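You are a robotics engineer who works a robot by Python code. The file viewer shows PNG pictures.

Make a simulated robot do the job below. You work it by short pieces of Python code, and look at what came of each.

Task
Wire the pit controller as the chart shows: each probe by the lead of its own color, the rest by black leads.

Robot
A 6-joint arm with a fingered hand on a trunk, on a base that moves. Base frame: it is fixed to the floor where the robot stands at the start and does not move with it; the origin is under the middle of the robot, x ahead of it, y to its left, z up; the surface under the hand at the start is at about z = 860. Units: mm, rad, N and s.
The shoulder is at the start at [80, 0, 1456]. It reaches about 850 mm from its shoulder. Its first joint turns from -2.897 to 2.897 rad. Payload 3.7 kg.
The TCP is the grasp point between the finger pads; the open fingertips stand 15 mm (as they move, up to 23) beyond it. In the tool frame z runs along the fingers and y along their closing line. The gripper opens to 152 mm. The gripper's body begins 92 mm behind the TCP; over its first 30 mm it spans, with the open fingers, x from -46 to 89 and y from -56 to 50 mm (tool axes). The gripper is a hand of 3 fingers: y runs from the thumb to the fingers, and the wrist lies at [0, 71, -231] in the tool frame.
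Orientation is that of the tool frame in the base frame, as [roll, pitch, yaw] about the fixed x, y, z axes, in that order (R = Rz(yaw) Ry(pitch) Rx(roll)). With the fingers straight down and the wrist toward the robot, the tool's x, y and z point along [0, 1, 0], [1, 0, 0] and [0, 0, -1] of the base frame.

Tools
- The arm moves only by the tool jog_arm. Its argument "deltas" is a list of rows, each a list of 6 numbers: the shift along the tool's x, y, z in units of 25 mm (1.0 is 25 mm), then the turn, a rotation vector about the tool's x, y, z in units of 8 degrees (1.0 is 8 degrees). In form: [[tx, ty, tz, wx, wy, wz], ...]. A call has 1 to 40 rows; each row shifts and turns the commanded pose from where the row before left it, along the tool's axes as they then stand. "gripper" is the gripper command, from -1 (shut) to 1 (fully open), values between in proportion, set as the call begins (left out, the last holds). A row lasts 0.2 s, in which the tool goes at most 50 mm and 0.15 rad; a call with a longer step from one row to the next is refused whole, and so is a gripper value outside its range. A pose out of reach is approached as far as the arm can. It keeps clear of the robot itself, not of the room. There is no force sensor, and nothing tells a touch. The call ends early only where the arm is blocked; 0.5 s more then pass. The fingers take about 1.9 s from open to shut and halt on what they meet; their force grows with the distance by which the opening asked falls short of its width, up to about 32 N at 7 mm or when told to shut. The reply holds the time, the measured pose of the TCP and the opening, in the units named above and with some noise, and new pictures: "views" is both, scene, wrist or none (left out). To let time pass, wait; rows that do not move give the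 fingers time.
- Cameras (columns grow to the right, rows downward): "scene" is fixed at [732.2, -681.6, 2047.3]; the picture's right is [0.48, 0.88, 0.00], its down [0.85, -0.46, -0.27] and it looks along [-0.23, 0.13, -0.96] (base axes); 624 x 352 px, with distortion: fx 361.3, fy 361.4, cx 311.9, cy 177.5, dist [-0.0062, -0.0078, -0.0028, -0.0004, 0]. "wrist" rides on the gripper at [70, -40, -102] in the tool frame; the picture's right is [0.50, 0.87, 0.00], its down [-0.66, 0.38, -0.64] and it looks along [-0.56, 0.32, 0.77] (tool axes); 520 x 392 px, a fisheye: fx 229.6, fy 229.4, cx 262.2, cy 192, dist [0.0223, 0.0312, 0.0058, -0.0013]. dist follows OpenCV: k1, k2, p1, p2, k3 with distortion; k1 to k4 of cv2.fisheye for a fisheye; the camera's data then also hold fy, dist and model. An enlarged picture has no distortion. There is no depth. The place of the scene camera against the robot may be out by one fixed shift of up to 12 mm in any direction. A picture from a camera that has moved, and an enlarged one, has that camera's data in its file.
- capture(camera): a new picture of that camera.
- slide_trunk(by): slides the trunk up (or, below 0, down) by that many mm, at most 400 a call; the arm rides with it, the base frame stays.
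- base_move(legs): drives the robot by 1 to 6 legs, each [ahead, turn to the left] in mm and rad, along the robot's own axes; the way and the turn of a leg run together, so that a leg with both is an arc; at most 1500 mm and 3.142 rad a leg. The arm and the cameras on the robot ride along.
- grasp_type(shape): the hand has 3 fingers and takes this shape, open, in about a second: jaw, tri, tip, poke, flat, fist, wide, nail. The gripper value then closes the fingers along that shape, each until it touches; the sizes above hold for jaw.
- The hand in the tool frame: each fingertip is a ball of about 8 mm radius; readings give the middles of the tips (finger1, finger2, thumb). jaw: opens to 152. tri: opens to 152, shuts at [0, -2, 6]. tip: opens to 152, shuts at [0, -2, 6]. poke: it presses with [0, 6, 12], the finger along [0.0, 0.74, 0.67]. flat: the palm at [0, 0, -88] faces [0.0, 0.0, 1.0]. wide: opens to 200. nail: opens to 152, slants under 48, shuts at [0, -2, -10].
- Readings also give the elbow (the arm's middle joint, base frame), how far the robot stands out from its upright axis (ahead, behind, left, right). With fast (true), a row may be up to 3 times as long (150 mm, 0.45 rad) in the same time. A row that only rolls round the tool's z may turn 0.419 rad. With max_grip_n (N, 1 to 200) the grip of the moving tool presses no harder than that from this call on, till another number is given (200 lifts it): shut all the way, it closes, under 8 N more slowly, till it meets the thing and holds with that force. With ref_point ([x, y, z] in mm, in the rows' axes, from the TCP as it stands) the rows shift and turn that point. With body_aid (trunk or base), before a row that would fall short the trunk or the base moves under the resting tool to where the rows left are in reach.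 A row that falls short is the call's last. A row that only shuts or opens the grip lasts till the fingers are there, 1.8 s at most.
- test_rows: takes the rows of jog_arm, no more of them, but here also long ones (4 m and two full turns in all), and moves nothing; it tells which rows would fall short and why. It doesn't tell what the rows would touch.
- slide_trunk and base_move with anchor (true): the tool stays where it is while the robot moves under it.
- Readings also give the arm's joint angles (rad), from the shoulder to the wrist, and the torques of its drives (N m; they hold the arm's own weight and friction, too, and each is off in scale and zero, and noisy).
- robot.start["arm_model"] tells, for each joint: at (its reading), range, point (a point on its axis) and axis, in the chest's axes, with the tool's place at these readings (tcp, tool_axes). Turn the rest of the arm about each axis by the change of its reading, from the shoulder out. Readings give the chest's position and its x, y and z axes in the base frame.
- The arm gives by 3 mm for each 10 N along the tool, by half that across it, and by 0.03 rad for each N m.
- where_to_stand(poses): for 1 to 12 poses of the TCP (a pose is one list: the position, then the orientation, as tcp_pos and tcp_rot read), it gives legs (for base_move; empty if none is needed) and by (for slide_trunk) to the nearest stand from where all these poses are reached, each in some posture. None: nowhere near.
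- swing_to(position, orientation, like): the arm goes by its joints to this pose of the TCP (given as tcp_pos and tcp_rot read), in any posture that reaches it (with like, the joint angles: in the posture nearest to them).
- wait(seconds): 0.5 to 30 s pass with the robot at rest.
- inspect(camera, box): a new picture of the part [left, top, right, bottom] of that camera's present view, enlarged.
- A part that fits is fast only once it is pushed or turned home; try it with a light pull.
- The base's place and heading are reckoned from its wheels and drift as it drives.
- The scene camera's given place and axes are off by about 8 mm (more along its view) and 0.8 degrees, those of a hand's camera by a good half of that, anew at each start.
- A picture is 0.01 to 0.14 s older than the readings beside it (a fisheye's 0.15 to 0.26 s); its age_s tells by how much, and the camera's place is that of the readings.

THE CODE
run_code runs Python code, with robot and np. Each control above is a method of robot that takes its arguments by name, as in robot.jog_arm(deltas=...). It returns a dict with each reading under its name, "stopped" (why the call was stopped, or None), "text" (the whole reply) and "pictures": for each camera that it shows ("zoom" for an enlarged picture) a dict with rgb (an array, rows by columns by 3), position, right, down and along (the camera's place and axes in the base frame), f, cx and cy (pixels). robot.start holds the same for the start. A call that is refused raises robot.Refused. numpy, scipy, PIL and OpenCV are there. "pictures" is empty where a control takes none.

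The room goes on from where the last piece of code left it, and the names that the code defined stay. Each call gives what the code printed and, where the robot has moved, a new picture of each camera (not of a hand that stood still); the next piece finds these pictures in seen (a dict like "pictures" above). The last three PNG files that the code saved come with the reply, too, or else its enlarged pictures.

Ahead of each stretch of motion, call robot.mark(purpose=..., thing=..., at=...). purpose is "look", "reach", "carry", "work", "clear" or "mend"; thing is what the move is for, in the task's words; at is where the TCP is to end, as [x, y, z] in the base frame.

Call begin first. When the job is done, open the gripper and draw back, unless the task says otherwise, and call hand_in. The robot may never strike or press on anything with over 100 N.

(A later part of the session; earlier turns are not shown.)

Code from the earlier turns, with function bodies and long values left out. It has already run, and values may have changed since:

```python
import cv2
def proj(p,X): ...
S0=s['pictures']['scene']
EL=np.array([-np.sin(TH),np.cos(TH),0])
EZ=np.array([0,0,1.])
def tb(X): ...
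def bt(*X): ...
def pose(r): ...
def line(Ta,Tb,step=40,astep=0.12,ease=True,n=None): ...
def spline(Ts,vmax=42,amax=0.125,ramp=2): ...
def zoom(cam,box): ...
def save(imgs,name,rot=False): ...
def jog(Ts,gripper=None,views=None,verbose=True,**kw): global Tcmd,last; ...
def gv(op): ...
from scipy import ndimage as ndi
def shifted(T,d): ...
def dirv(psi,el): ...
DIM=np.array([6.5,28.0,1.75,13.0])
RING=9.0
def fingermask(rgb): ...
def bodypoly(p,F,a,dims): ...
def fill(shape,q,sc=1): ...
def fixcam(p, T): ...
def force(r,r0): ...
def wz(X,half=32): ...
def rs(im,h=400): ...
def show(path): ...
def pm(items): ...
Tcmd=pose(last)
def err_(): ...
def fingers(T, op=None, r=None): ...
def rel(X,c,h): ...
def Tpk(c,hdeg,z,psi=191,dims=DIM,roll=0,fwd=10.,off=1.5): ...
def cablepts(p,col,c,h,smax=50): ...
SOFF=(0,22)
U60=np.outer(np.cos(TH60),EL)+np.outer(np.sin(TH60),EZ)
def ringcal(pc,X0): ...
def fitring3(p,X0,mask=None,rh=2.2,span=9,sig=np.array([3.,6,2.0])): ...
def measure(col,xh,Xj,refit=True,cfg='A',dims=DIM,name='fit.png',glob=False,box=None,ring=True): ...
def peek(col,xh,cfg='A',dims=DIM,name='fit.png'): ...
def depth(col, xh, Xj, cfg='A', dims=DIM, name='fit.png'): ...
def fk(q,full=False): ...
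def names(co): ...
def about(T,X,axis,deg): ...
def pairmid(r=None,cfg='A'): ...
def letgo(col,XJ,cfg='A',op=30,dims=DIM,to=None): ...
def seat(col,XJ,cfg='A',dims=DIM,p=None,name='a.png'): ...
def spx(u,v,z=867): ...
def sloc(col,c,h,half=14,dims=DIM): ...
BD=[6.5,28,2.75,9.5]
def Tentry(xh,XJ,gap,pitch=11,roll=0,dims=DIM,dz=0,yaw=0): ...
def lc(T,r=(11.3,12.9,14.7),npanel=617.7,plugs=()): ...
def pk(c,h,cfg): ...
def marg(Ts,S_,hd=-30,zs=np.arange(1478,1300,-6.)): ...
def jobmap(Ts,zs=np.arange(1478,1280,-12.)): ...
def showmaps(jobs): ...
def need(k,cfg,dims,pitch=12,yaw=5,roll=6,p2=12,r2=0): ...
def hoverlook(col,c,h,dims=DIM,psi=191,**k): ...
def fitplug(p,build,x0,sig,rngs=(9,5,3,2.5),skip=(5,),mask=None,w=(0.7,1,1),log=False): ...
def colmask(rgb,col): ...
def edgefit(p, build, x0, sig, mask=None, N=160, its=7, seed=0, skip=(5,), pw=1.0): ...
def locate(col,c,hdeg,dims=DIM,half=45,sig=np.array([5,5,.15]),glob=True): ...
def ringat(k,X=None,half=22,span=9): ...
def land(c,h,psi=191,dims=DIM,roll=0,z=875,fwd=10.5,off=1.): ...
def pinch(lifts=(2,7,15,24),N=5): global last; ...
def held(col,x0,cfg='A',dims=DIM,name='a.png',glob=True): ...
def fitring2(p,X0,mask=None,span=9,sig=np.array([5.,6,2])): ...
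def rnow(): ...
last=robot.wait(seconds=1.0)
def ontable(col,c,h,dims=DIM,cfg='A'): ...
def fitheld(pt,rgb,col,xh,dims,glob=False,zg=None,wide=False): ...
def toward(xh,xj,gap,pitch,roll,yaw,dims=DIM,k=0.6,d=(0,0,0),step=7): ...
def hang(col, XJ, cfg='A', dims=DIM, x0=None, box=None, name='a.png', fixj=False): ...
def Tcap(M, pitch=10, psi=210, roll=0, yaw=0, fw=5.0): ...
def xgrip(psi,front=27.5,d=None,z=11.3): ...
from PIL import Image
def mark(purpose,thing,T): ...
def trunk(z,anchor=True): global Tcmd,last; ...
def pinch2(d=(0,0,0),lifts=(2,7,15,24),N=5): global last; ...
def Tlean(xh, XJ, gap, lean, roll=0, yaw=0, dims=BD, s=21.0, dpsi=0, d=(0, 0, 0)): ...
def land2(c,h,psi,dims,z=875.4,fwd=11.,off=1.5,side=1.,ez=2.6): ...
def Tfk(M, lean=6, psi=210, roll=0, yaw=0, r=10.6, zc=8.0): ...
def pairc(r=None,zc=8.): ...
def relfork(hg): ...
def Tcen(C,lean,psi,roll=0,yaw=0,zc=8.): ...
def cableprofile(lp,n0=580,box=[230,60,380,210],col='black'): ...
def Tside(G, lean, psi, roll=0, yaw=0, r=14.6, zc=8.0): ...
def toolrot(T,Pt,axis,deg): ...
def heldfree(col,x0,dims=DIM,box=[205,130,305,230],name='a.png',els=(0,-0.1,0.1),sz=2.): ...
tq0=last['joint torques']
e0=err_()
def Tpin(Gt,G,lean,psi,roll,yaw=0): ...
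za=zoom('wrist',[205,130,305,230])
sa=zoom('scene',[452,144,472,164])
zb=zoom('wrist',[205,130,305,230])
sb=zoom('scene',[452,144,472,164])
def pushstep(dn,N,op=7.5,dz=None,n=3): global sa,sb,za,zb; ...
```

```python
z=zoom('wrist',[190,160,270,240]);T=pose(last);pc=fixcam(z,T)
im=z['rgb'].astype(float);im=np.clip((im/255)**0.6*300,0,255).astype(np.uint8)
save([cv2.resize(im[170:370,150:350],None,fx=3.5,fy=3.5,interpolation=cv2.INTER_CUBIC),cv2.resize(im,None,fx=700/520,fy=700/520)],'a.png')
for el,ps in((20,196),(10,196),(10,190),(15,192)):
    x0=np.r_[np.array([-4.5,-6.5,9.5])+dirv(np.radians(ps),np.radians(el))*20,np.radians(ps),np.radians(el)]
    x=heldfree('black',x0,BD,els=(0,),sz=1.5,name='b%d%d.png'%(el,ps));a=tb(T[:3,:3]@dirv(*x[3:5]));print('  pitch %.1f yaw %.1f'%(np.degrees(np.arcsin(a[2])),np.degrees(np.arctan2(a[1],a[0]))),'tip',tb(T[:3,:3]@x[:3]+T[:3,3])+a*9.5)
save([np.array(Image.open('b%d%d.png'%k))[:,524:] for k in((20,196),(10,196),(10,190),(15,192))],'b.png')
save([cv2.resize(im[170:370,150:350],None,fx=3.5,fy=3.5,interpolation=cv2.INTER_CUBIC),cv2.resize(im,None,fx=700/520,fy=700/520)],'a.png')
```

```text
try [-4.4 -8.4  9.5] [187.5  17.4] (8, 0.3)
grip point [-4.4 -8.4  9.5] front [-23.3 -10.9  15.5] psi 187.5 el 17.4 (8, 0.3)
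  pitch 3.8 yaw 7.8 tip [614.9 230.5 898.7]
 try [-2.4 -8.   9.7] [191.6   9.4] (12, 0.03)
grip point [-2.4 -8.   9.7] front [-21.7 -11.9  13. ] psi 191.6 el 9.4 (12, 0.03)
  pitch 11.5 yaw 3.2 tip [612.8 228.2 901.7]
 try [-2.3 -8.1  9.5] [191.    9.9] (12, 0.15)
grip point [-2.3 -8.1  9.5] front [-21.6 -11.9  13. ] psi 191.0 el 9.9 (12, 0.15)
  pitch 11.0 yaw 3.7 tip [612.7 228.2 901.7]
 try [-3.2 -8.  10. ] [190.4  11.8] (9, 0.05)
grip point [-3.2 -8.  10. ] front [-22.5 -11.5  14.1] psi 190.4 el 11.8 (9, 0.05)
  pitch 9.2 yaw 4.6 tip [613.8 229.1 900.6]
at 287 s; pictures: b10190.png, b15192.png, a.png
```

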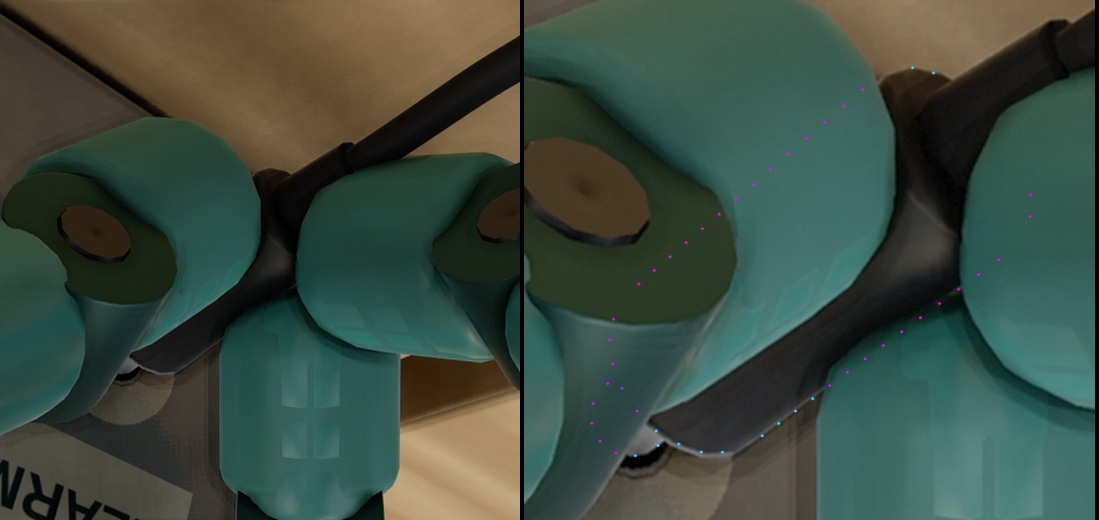

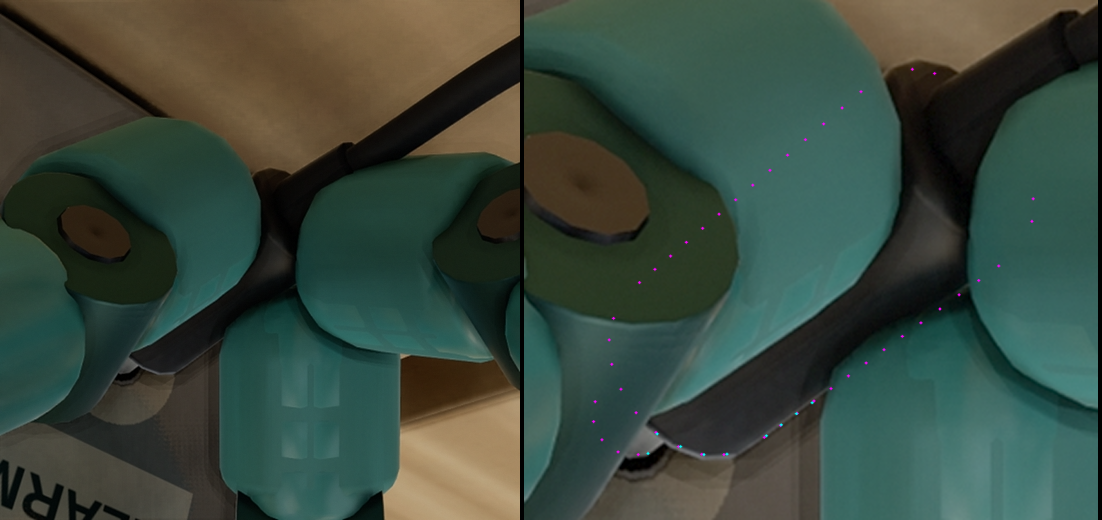

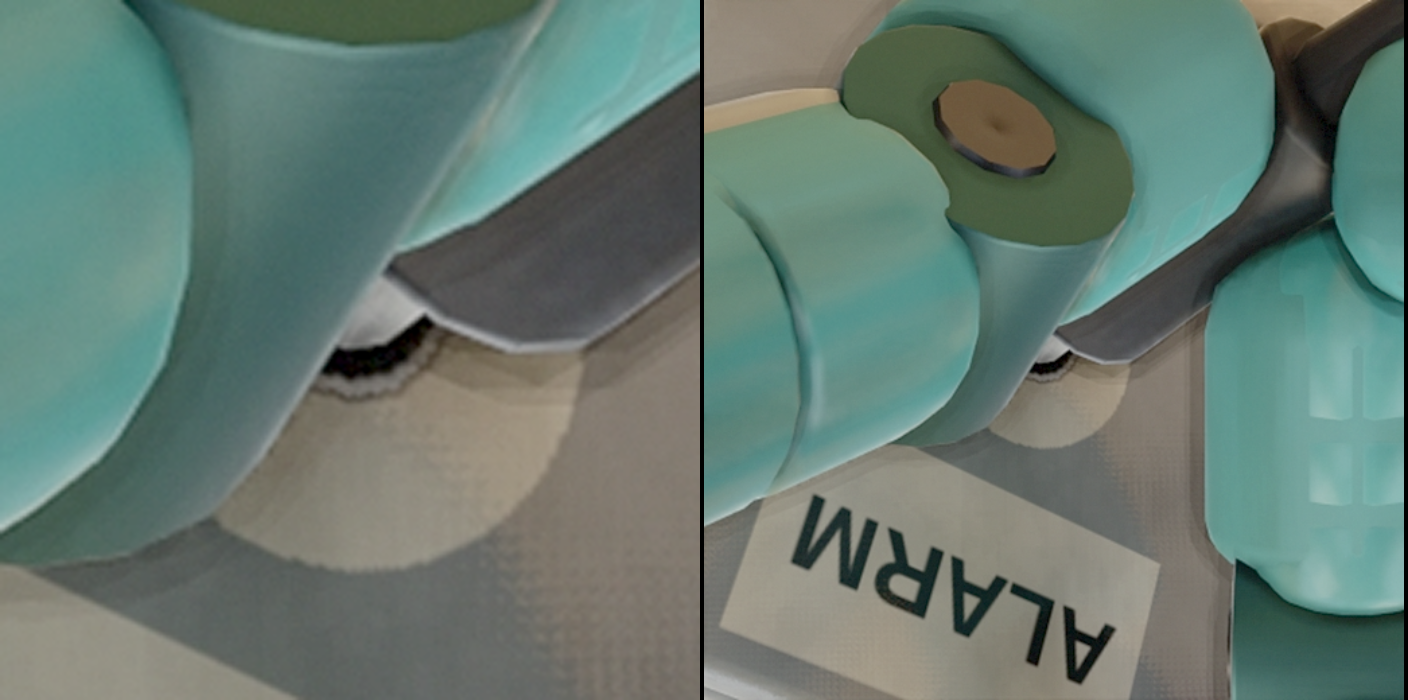

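```python
xh=np.r_[-21.7,-11.9,13.,np.radians(191.4),np.radians(9.6)]
tipc=tb(Tcmd[:3,:3]@(xh[:3]+dirv(*xh[3:5])*7.5)+Tcmd[:3,3])
T1_=shifted(Tcmd,(-5.5,0,-0.8));Pc=tipc+[-5.5,0,-0.8]
T2_=about(about(T1_,Pc,EL,9.5),Pc,EZ,-3)
a=tb(T2_[:3,:3]@dirv(*xh[3:5]));print('cmd plug pitch %.1f yaw %.1f'%(np.degrees(np.arcsin(a[2])),np.degrees(np.arctan2(a[1],a[0]))),lc(shifted(T2_,(-4.5,0,2)),r=(7,9,16.4),npanel=610.5))
path=line(Tcmd,T1_,n=2)+[about(about(T1_,Pc,EL,9.5*t),Pc,EZ,-3*t) for t in(.25,.5,.75,1)];assert show(path)
jog(path);print(last['fingertips'],'F',force(last,tq0),'err',err_()-e0)
za,sa=zb,sb;zb=zoom('wrist',[205,130,305,230]);u,v=proj(S0,bt(pairc()-np.r_[SOFF,0]+[10,0,0]))[0];sb=zoom('scene',[u-10,v-10,u+10,v+10])
save([za['rgb'],zb['rgb']],'a.png');save([rs(sa['rgb'],400),rs(sb['rgb'],400)],'b.png')
```

```text
cmd plug pitch 3.3 yaw 0.2 [ 3.5 33.8]
rows 6 margin 0.28 at 5 chart 393 probes 158 wall 293 jump 0.07 q end [-1.33, 0.84, 0.0, 0.72, -0.67, -1.72, -0.98]
stopped None | tcp(t) [576.7 234.7 910.2] err(t) [-5.3  0.4  3.1] roterr deg [ 0.8  1.  -0.1] open 12.1 t 289.0
[[6.0, 4.2, 4.0], [-7.4, 3.4, 3.8], [0.7, -16.4, 6.0]] F [5.3 0.7 1.9] err [-4.9  0.6  1.9]
at 289 s; pictures: scene, wrist, a.png, b.png
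```

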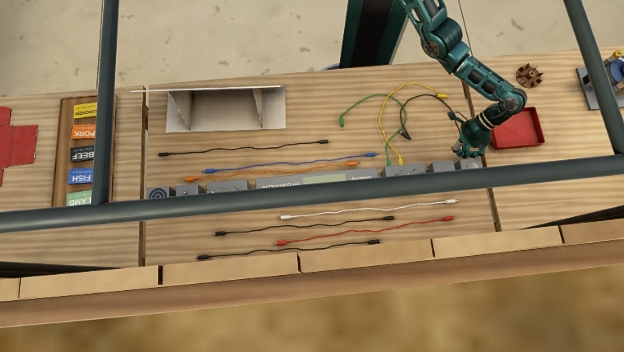

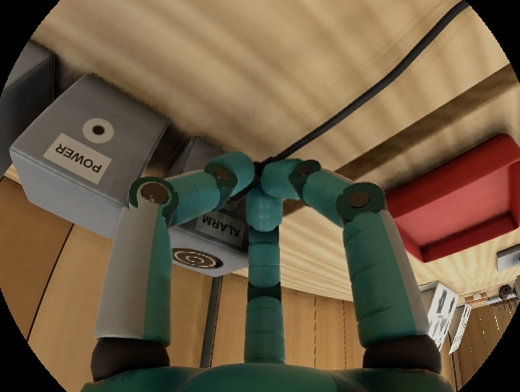

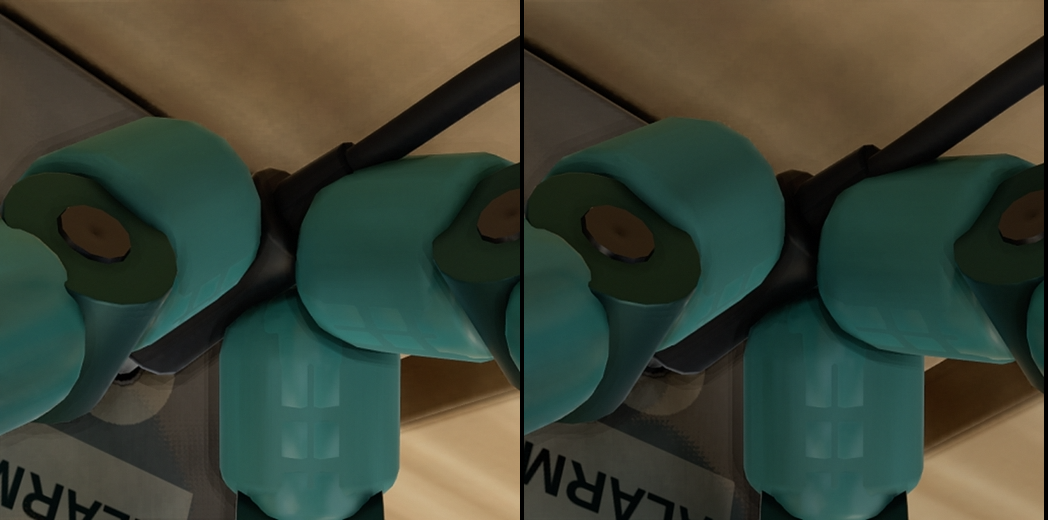

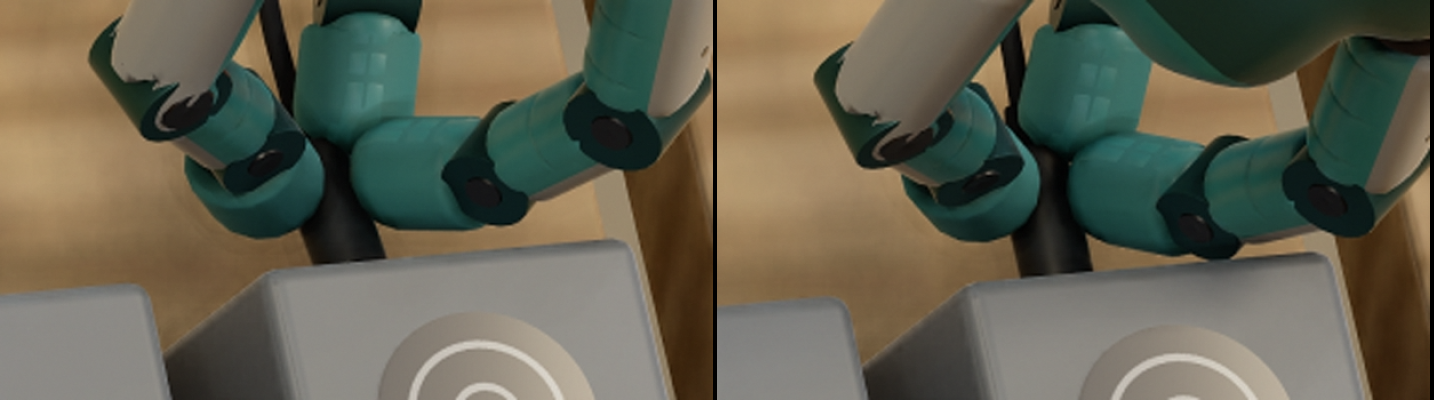

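```python
pushstep(5,18,dz=0.3);print(lc(pose(last),r=(7,9,16.4),npanel=610.5))
```

```text
stopped None | tcp(t) [578.4 233.7 908.9] err(t) [-8.6 -0.6  1.5] roterr deg [ 0.9  1.1 -0. ] open 11.8 t 289.8
[[6.0, 4.2, 4.0], [-7.4, 3.4, 3.8], [0.7, -16.4, 6.0]] F [12.   0.7 -0.8] err [-8.2 -0.4  0.3]
[ 2.  33.7]
at 290 s; pictures: scene, wrist, a.png, b.png
```

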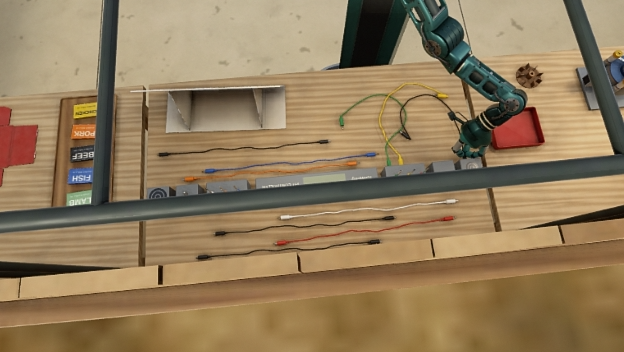

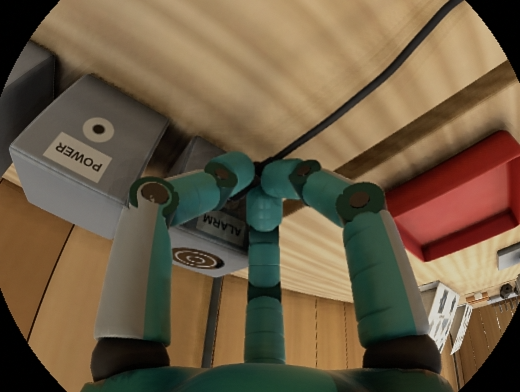

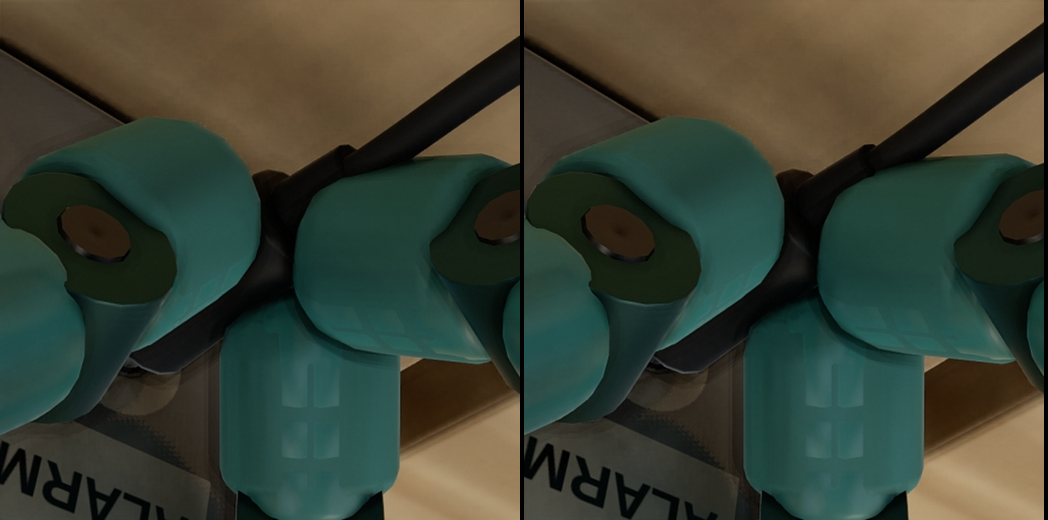

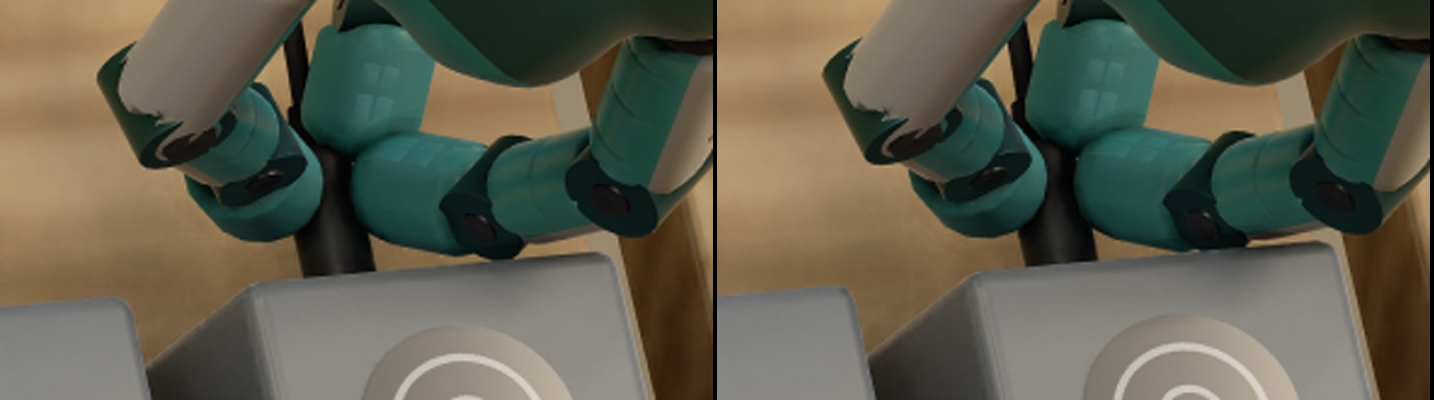

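```python
s1=zoom('scene',[455,148,477,166]);w1=zoom('wrist',[200,170,310,290])
im=w1['rgb'].astype(float);im=np.clip((im/255)**0.6*290,0,255).astype(np.uint8)
T=pose(last);P_,R_=fingers(T,r=[7,8.5,16.4])
q=dict(s1);uv=proj(s1,bt(P_-np.r_[SOFF,0]+[7,0,0]));print(tb(S0['position']))
edge=np.array([[610.5,l_,936.] for l_ in np.arange(190,270,5.)]);uve=proj(s1,bt(edge-np.r_[SOFF,0]+[7,0,0]))
im2=s1['rgb'].copy()
for u,v in uv: cv2.circle(im2,(int(u),int(v)),2,(255,0,255),-1)
for u,v in uve: cv2.circle(im2,(int(u),int(v)),2,(255,255,0),-1)
pw=fixcam(w1,T);im=im.copy()
for u,v in proj(pw,bt(edge)): cv2.circle(im,(int(u),int(v)),2,(255,255,0),-1)
for u,v in proj(pw,bt(P_[24:48])): cv2.circle(im,(int(u),int(v)),2,(255,0,255),-1)
save([rs(im2,620),rs(im,620)],'a.png');print(P_[24:48:2].round(1))
```

```text
[ 941.8 -337.1 2047.3]
[[585.9 239.8 904.6]
 [586.9 241.1 910.2]
 [587.8 242.3 915.9]
 [588.7 243.6 921.5]
 [589.7 244.8 927.1]
 [593.  248.3 935.4]
 [596.3 251.8 943.8]
 [599.6 255.3 952.1]
 [602.8 258.8 960.4]
 [599.6 256.8 971.2]
 [596.3 254.8 981.9]
 [593.1 252.8 992.7]]
at 290 s; pictures: a.png
```

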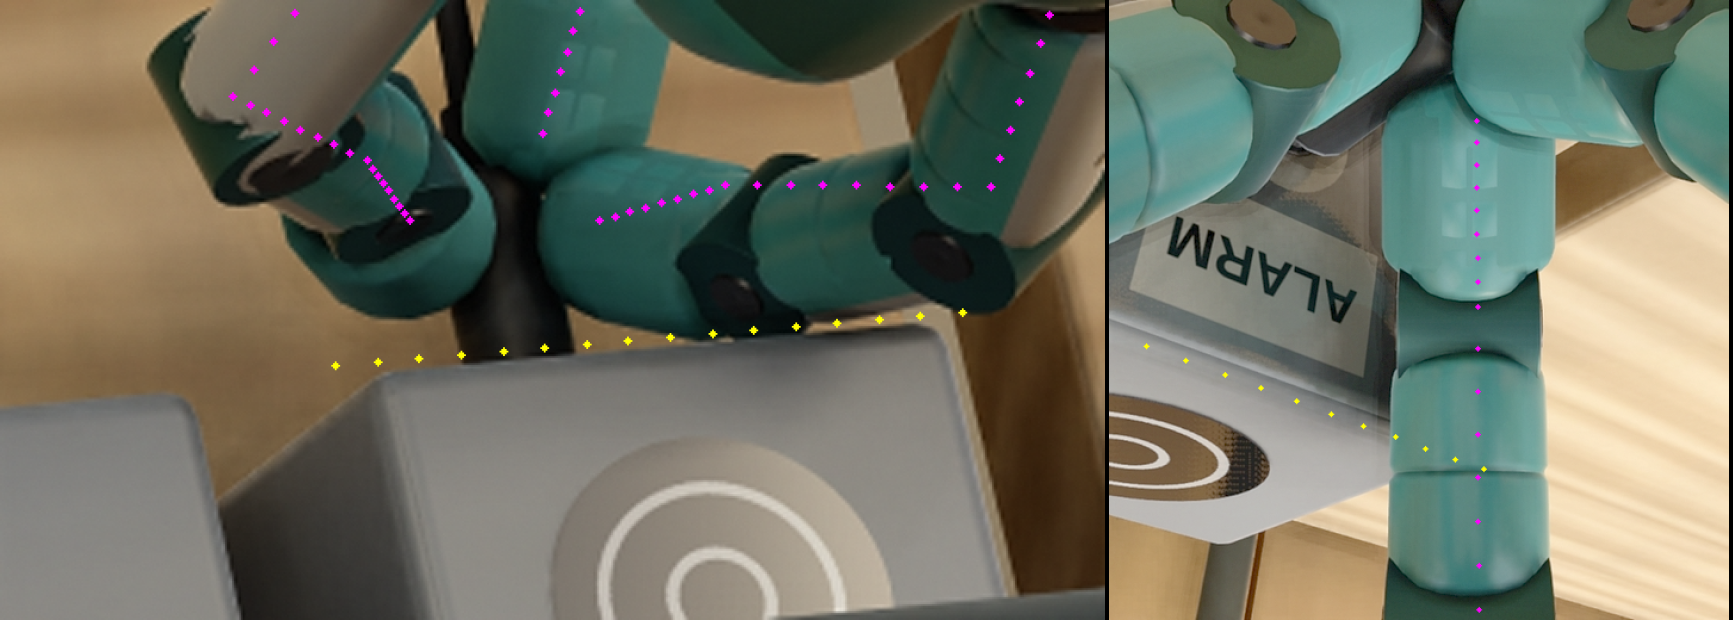

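```python
T1_=shifted(Tcmd,(-3.5,0,0))
Pc=tb(T1_[:3,:3]@(xh[:3]+dirv(*xh[3:5])*7.)+T1_[:3,3]);ac=T1_[:3,:3]@dirv(*xh[3:5])
mv=lambda t:about(about(about(T1_,Pc,ac,20*t),Pc,EL,-2*t),Pc,EZ,2*t)
path=[T1_]+[mv(t) for t in(.2,.45,.7,.9,1)];assert show(path)
print([lc(shifted(T_,(-5,0,2)),r=(7,9,16.4),npanel=610.5)[0].round(1) for T_ in path],tb(path[-1][:3,2]))
jog(path);print(last['fingertips'],'F',force(last,tq0),'err',err_()-e0)
zb=zoom('wrist',[205,130,305,230]);u,v=proj(S0,bt(pairc()-np.r_[SOFF,0]+[10,0,0]))[0];sb=zoom('scene',[u-10,v-10,u+10,v+10])
pushstep(6,18,dz=0.5)
```

```text
rows 6 margin 0.28 at 1 chart 355 probes 122 wall 292 jump 0.16 q end [-1.21, 0.57, 0.0, 1.24, -0.42, -1.65, -1.12]
[np.float64(2.7), np.float64(3.6), np.float64(4.6), np.float64(5.5), np.float64(6.0), np.float64(6.2)] [ 0.2  0.4 -0.9]
stopped None | tcp(t) [579.  229.4 910.6] err(t) [-4.  -0.1  2.7] roterr deg [ 0.6  0.5 -0. ] open 11.7 t 291.2
[[6.0, 4.2, 4.0], [-5.8, 4.4, 3.3], [0.7, -16.4, 6.0]] F [ 6.1  4.  -0.9] err [-3.7  0.1  1.5]
stopped None | tcp(t) [582.2 228.6 912.6] err(t) [-6.9 -1.   4.2] roterr deg [0.9 0.9 0.2] open 11.7 t 292.4
[[6.0, 4.2, 4.0], [-5.7, 3.6, 2.8], [0.7, -16.4, 6.0]] F [ 9.9  3.  -1.2] err [-6.5 -0.7  3. ]
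at 292 s; pictures: scene, wrist, a.png, b.png
```

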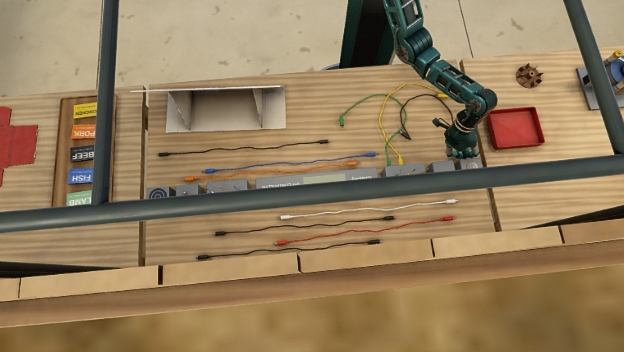

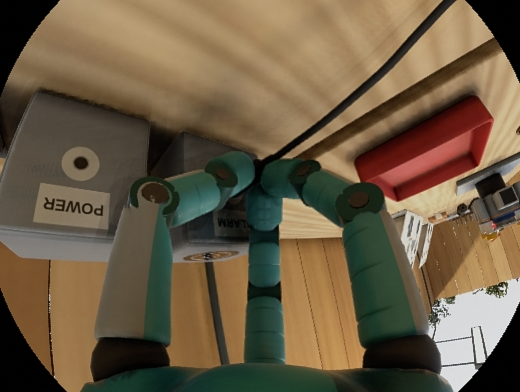

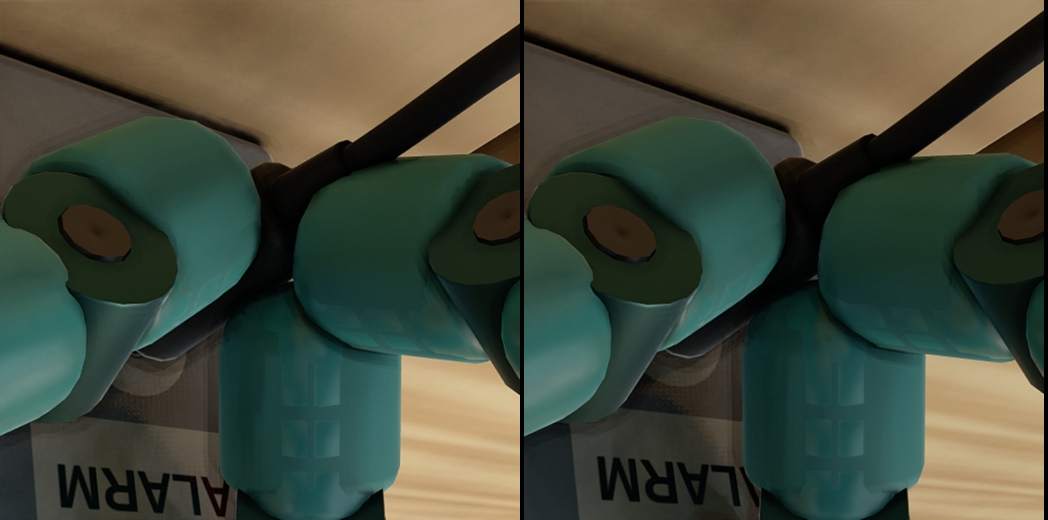

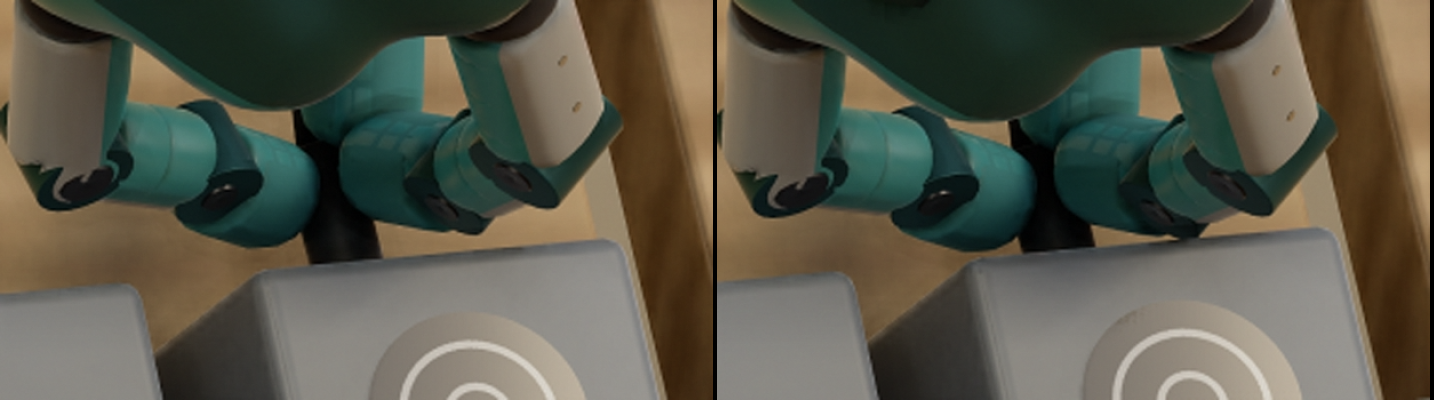

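```python
z=zoom('wrist',[190,160,277,247]);T=pose(last);pc=fixcam(z,T)
im=z['rgb'].astype(float);im=np.clip((im/255)**0.55*300,0,255).astype(np.uint8)
xj,imj,st=fitring3(pc,np.array([610.,228,900.]),mask=ndi.binary_dilation(ndi.binary_opening(z['rgb'].max(2)<38,iterations=3),iterations=4),rh=3.2,sig=np.array([2,4,2.]));print(xj,st,RING)
im2=im.copy()
for u,v in proj(pc,bt(xj)+RING*U60): cv2.circle(im2,(int(u),int(v)),1,(0,255,255),-1)
for g,col_ in((2,(255,0,0)),(4.5,(255,255,0)),(7,(0,255,0))):
    for u,v in proj(pc,bt(xj+[-g,0,-g*0.1])+6.5*U60): cv2.circle(im2,(int(u),int(v)),1,col_,-1)
save([cv2.resize(i[130:350,150:370],None,fx=3.2,fy=3.2,interpolation=cv2.INTER_CUBIC) for i in(im,im2)],'a.png')
```

```text
[608.1 225.4 902.4] (16, 0, 0.34) 9.0
at 292 s; pictures: a.png
```

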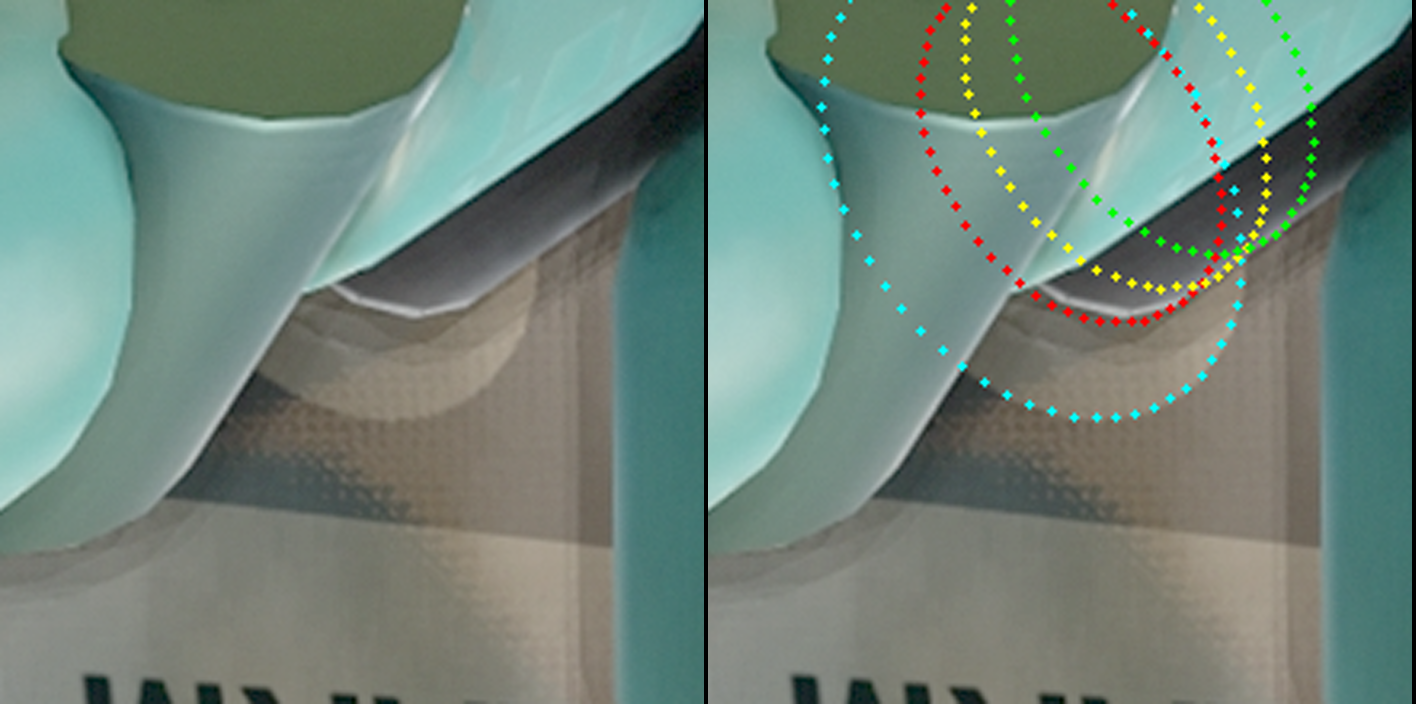

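```python
XJ=np.array([610.,227.8,899.6])
Tb_=shifted(Tfk(XJ+[-2.3-28-12,0,3],12,203,10,r=19),(0.7,0,-2.3))
mark('reach','rear of the ALARM lead plug',Tb_)
T1_=shifted(Tcmd,(-6.5,-0.5,1.5))
path=[T1_]+spline([T1_,shifted(T1_,(-7,0,0.5)),Tb_],vmax=5,amax=0.08,ramp=1);assert show(path)
jog(path,gripper=gv(23),max_grip_n=20)
def hangfit(col,XJ,gap0,dims=DIM,box=[190,145,290,245],pits=(0.02,0.12),name='a.png'):
    p=zoom('wrist',box);T=pose(last);pc=fixcam(p,T)
    fm=ndi.binary_dilation(fingermask(p['rgb'])&~(colmask(p['rgb'],col) if col!='black' else False),iterations=3)
    bd=lambda x:(bt(x[:3]-x[3]*dirv(x[4],x[5])),bt(dirv(x[4],x[5])),[dims[0],dims[1],dims[2],max(x[3]+dims[2],dims[2]+2.)])
    best=None;sig=np.array([1.,1,1,1.5,.05,.05])
    for pit in pits:
        y0=np.r_[XJ,gap0,0,pit];y1=edgefit(pc,bd,y0,sig,fm,N=140,its=7,skip=(4,))
        y,im,st=fitplug(pc,bd,y1,sig*1.5,rngs=(3,2.5),mask=fm,skip=(4,));sc=st[0]/(0.6+st[1])
        if best is None or sc>best[0]: best=(sc,y,im,st)
    y=best[1];a=dirv(y[4],y[5]);rear=y[:3]-a*(y[3]+dims[1])
    print('hole',y[:3],'gap %.1f yaw %.1f pitch %.1f'%(y[3],*np.degrees(y[4:6])),'rear',rear,best[3])
    save([p['rgb'],rs(best[2],520)],name);return dict(hole=y[:3],gap=y[3],a=a,rear=rear,pc=pc)
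hg=hangfit('black',XJ,2.5,BD);relfork(hg)
u,v=proj(S0,bt(pairc()-np.r_[SOFF,0]+[10,0,0]))[0];sb=zoom('scene',[u-12,v-12,u+12,v+12]);save([rs(sb['rgb'],400)],'b.png')
```

```text
rows 8 margin 0.27 at 7 chart 354 probes 122 wall 293 jump 0.06 q end [-1.34, 0.63, 0.0, 1.13, -0.67, -1.74, -1.23]
stopped None | tcp(t) [556.4 227.2 909.4] err(t) [-1.1 -0.7  3.1] roterr deg [0.9 0.2 0.1] open 23.1 t 294.5
hole [611.1 227.3 899.9] gap 0.2 yaw 0.4 pitch 4.2 rear [583.  227.2 897.8] (20, 0.13)
pair vs rear face: axial -15.2 left 0.1 up 6.7 pair [567.3 227.2 903.4]
at 295 s; pictures: scene, wrist, a.png, b.png
```

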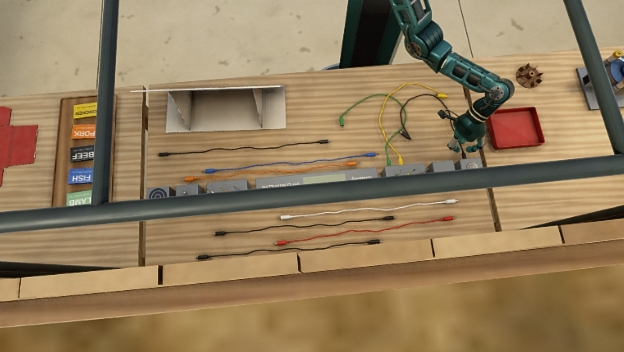

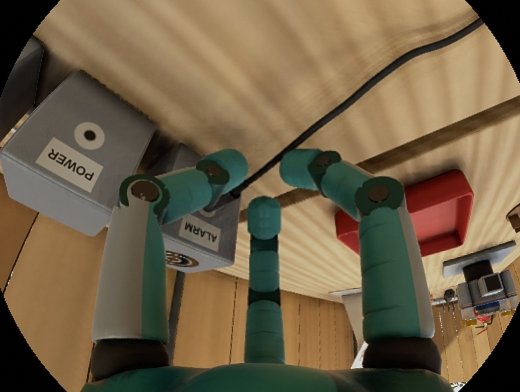

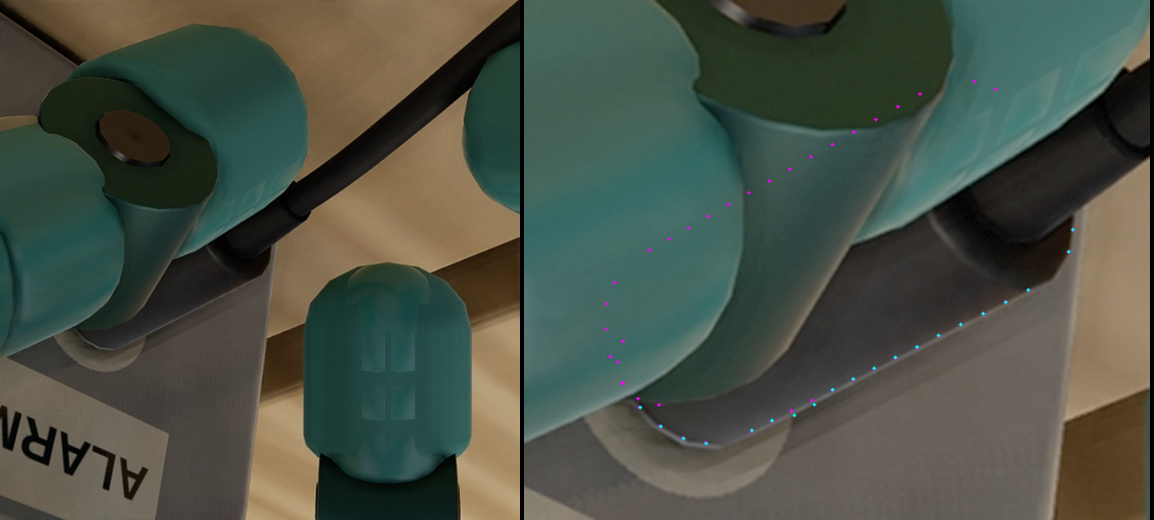

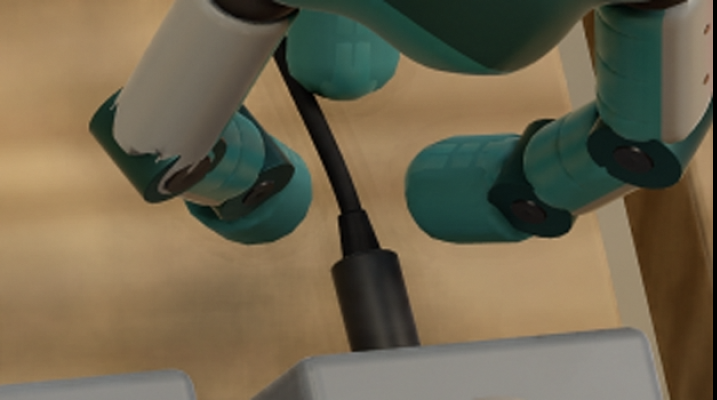

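```python
def gapof(hg,col,dims=DIM,half=30,name='a.png'):
    F=hg['hole']-hg['a']*hg['gap'];a=hg['a'];p=wz(F,44);pc=fixcam(p,pose(last))
    fm=ndi.binary_dilation(fingermask(p['rgb'])&~(colmask(p['rgb'],col) if col!='black' else False),iterations=3)
    b,rl,pn=bodypoly(pc,bt(F),bt(a),dims);bad=ndi.binary_dilation(fill(fm.shape,b)>0,iterations=3)|fm
    Lm=ndi.gaussian_filter(cv2.cvtColor(p['rgb'],cv2.COLOR_RGB2LAB).astype(float),(1.,1.,0));out=[]
    def samp(uv):
        u=np.clip(np.round(uv[:,0]).astype(int),0,519);v=np.clip(np.round(uv[:,1]).astype(int),0,519);return Lm[v,u],~bad[v,u]
    gs=np.arange(-3,10,0.2)
    for g in gs:
        Cn=bt(F+a*g);i_,oi=samp(proj(pc,Cn+(RING-0.4)*U60));o_,oo=samp(proj(pc,Cn+(RING+0.4)*U60));out.append(np.clip(np.linalg.norm(i_-o_,axis=1),0,20)[oi&oo].sum())
    g=gs[np.argmax(ndi.gaussian_filter1d(np.array(out),1.5))];print(col,'gap by ring %.1f'%g)
    im=np.clip((p['rgb']/255.)**0.6*290,0,255).astype(np.uint8);im2=im.copy()
    for u,v in proj(pc,bt(F+a*g)+RING*U60): cv2.circle(im2,(int(u),int(v)),1,(0,255,255),-1)
    for u,v in proj(pc,bt(F)+6.5*U60): cv2.circle(im2,(int(u),int(v)),1,(255,0,255),-1)
    u,v=proj(pc,bt(F))[0].astype(int);u=np.clip(u,130,390);v=np.clip(v,130,390)
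    if name: save([cv2.resize(i[v-130:v+130,u-130:u+130],None,fx=2,fy=2,interpolation=cv2.INTER_CUBIC) for i in(im,im2)],name)
    return g
gapof(hg,'black',BD)
```

```text
black gap by ring 1.0
at 295 s; pictures: a.png
```

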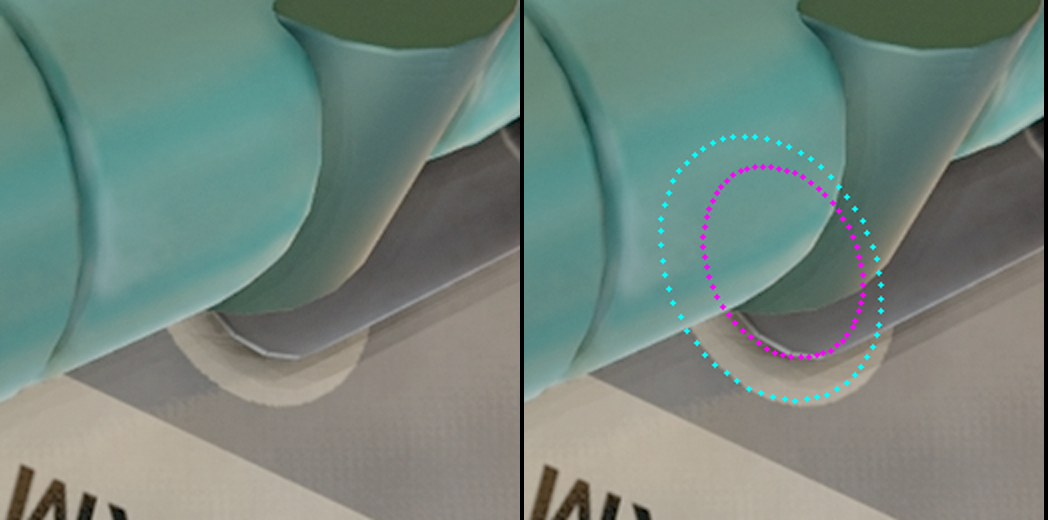

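```python
e=err_();rear=hg['rear']
Tf=lambda g,dz=0:shifted(Tfk(rear+[-7-g,0,0.3+dz],12,207,10,r=12.3),-e)
mark('work','ALARM lead plug into the ALARM box',Tf(-1.3))
path=line(Tcmd,Tf(6),n=2)+[Tf(3),Tf(0.5)];assert show(path)
jog(path,gripper=gv(9));tq0=last['joint torques'];e0=err_();print(pairc(),last['fingertips'])
u,v=proj(S0,bt(pairc()-np.r_[SOFF,0]+[10,0,0]))[0];sa=zoom('scene',[u-10,v-10,u+10,v+10]);za=zoom('wrist',[205,130,305,230])
jog([Tf(-3),Tf(-7,0.3)]);print(pairc(),'F',force(last,tq0),'err',err_()-e0)
sb=zoom('scene',[u-10,v-10,u+10,v+10]);zb=zoom('wrist',[205,130,305,230])
save([za['rgb'],zb['rgb']],'a.png');save([rs(sa['rgb'],400),rs(sb['rgb'],400)],'b.png')
```

```text
rows 4 margin 0.30 at 0 chart 381 probes 150 wall 306 jump 0.03 q end [-1.33, 0.64, 0.0, 1.09, -0.68, -1.66, -1.28]
stopped None | tcp(t) [564.9 226.2 904.5] err(t) [-4.1 -0.8  3. ] roterr deg [ 1.   0.4 -0. ] open 11.2 t 295.8
[572.9 227.1 898. ] [[7.8, 5.5, 4.1], [-7.1, 4.3, 4.2], [0.4, -11.9, 5.1]]
stopped None | tcp(t) [568.1 226.9 904. ] err(t) [-8.4 -0.2  2.2] roterr deg [0.6 0.7 0.1] open 10.1 t 296.5
[575.8 227.8 897.4] F [ 7.8  0.3 -1.4] err [-4.3  0.6 -0.8]
at 296 s; pictures: scene, wrist, a.png, b.png
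```

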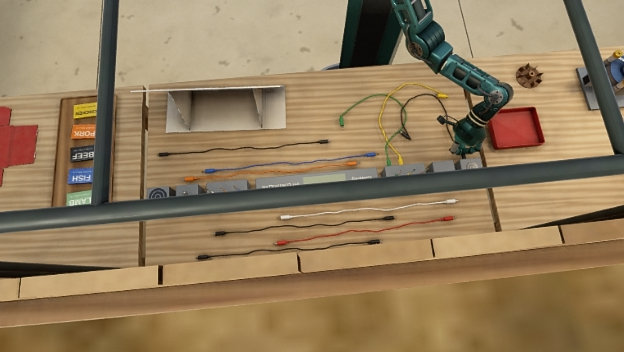

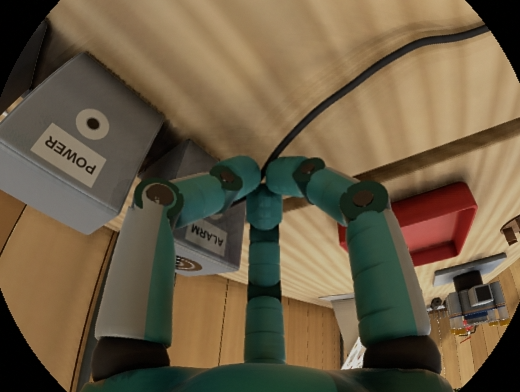

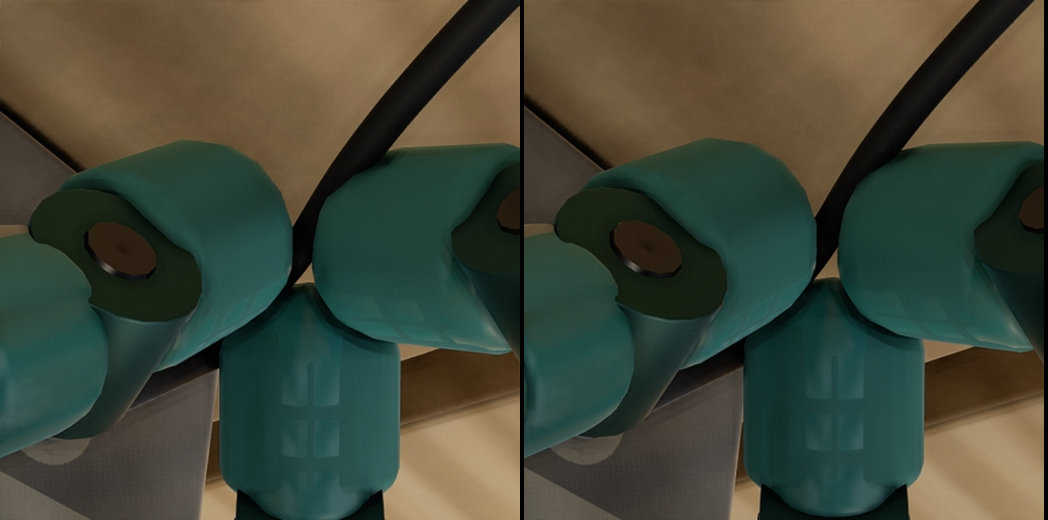

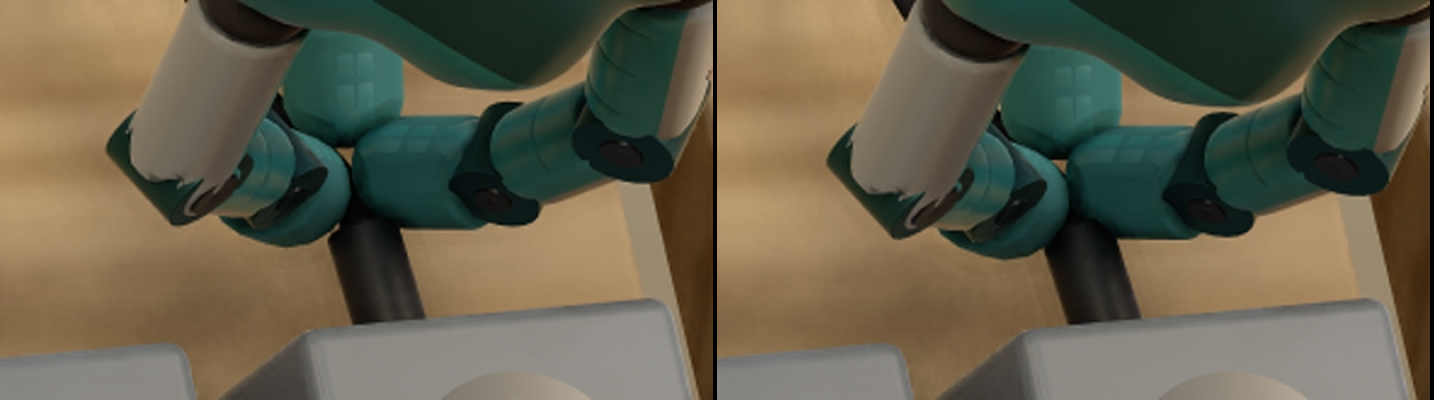

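```python
jog([Tf(-9.5,0.3),Tf(-12,0.5)]);print(pairc(),'F',force(last,tq0),'err',err_()-e0)
sb=zoom('scene',[u-10,v-10,u+10,v+10]);zb=zoom('wrist',[205,130,305,230])
Tb_=shifted(Tfk(rear+[-16,2,14],12,196,10,r=23),(0.7,0,-2.3))
mark('clear','ALARM lead plug',Tb_)
T1_=Tf(1.5,0)
jog([Tf(-5),T1_],verbose=False)
path=spline([T1_,shifted(T1_,(-3,0,4)),Tb_],vmax=8,amax=0.1,ramp=1);assert show(path)
jog(path,gripper=gv(30))
hg=hangfit('black',hg['hole'],0.5,BD,name='c.png');gapof(hg,'black',BD)
save([zb['rgb'],rs(sb['rgb'],520)],'b.png')
```

```text
stopped None | tcp(t) [570.4 227.5 904.4] err(t) [-11.    0.5   2.4] roterr deg [0.8 1.2 0.1] open 10.1 t 297.1
[578.1 228.5 897.8] F [13.7  0.6 -0.6] err [-7.   1.3 -0.6]
rows 4 margin 0.18 at 3 chart 381 probes 152 wall 308 jump 0.07 q end [-1.34, 0.66, 0.0, 1.12, -0.64, -1.83, -1.14]
stopped None | tcp(t) [554.6 230.4 918.5] err(t) [-0.5 -0.5  3. ] roterr deg [ 0.8  0.4 -0. ] open 29.7 t 299.3
hole [611.2 227.6 899.6] gap 0.5 yaw 3.2 pitch 4.6 rear [582.8 226.  897.3] (19, 0.1)
black gap by ring -1.6
at 299 s; pictures: scene, wrist, c.png, a.png, b.png
```

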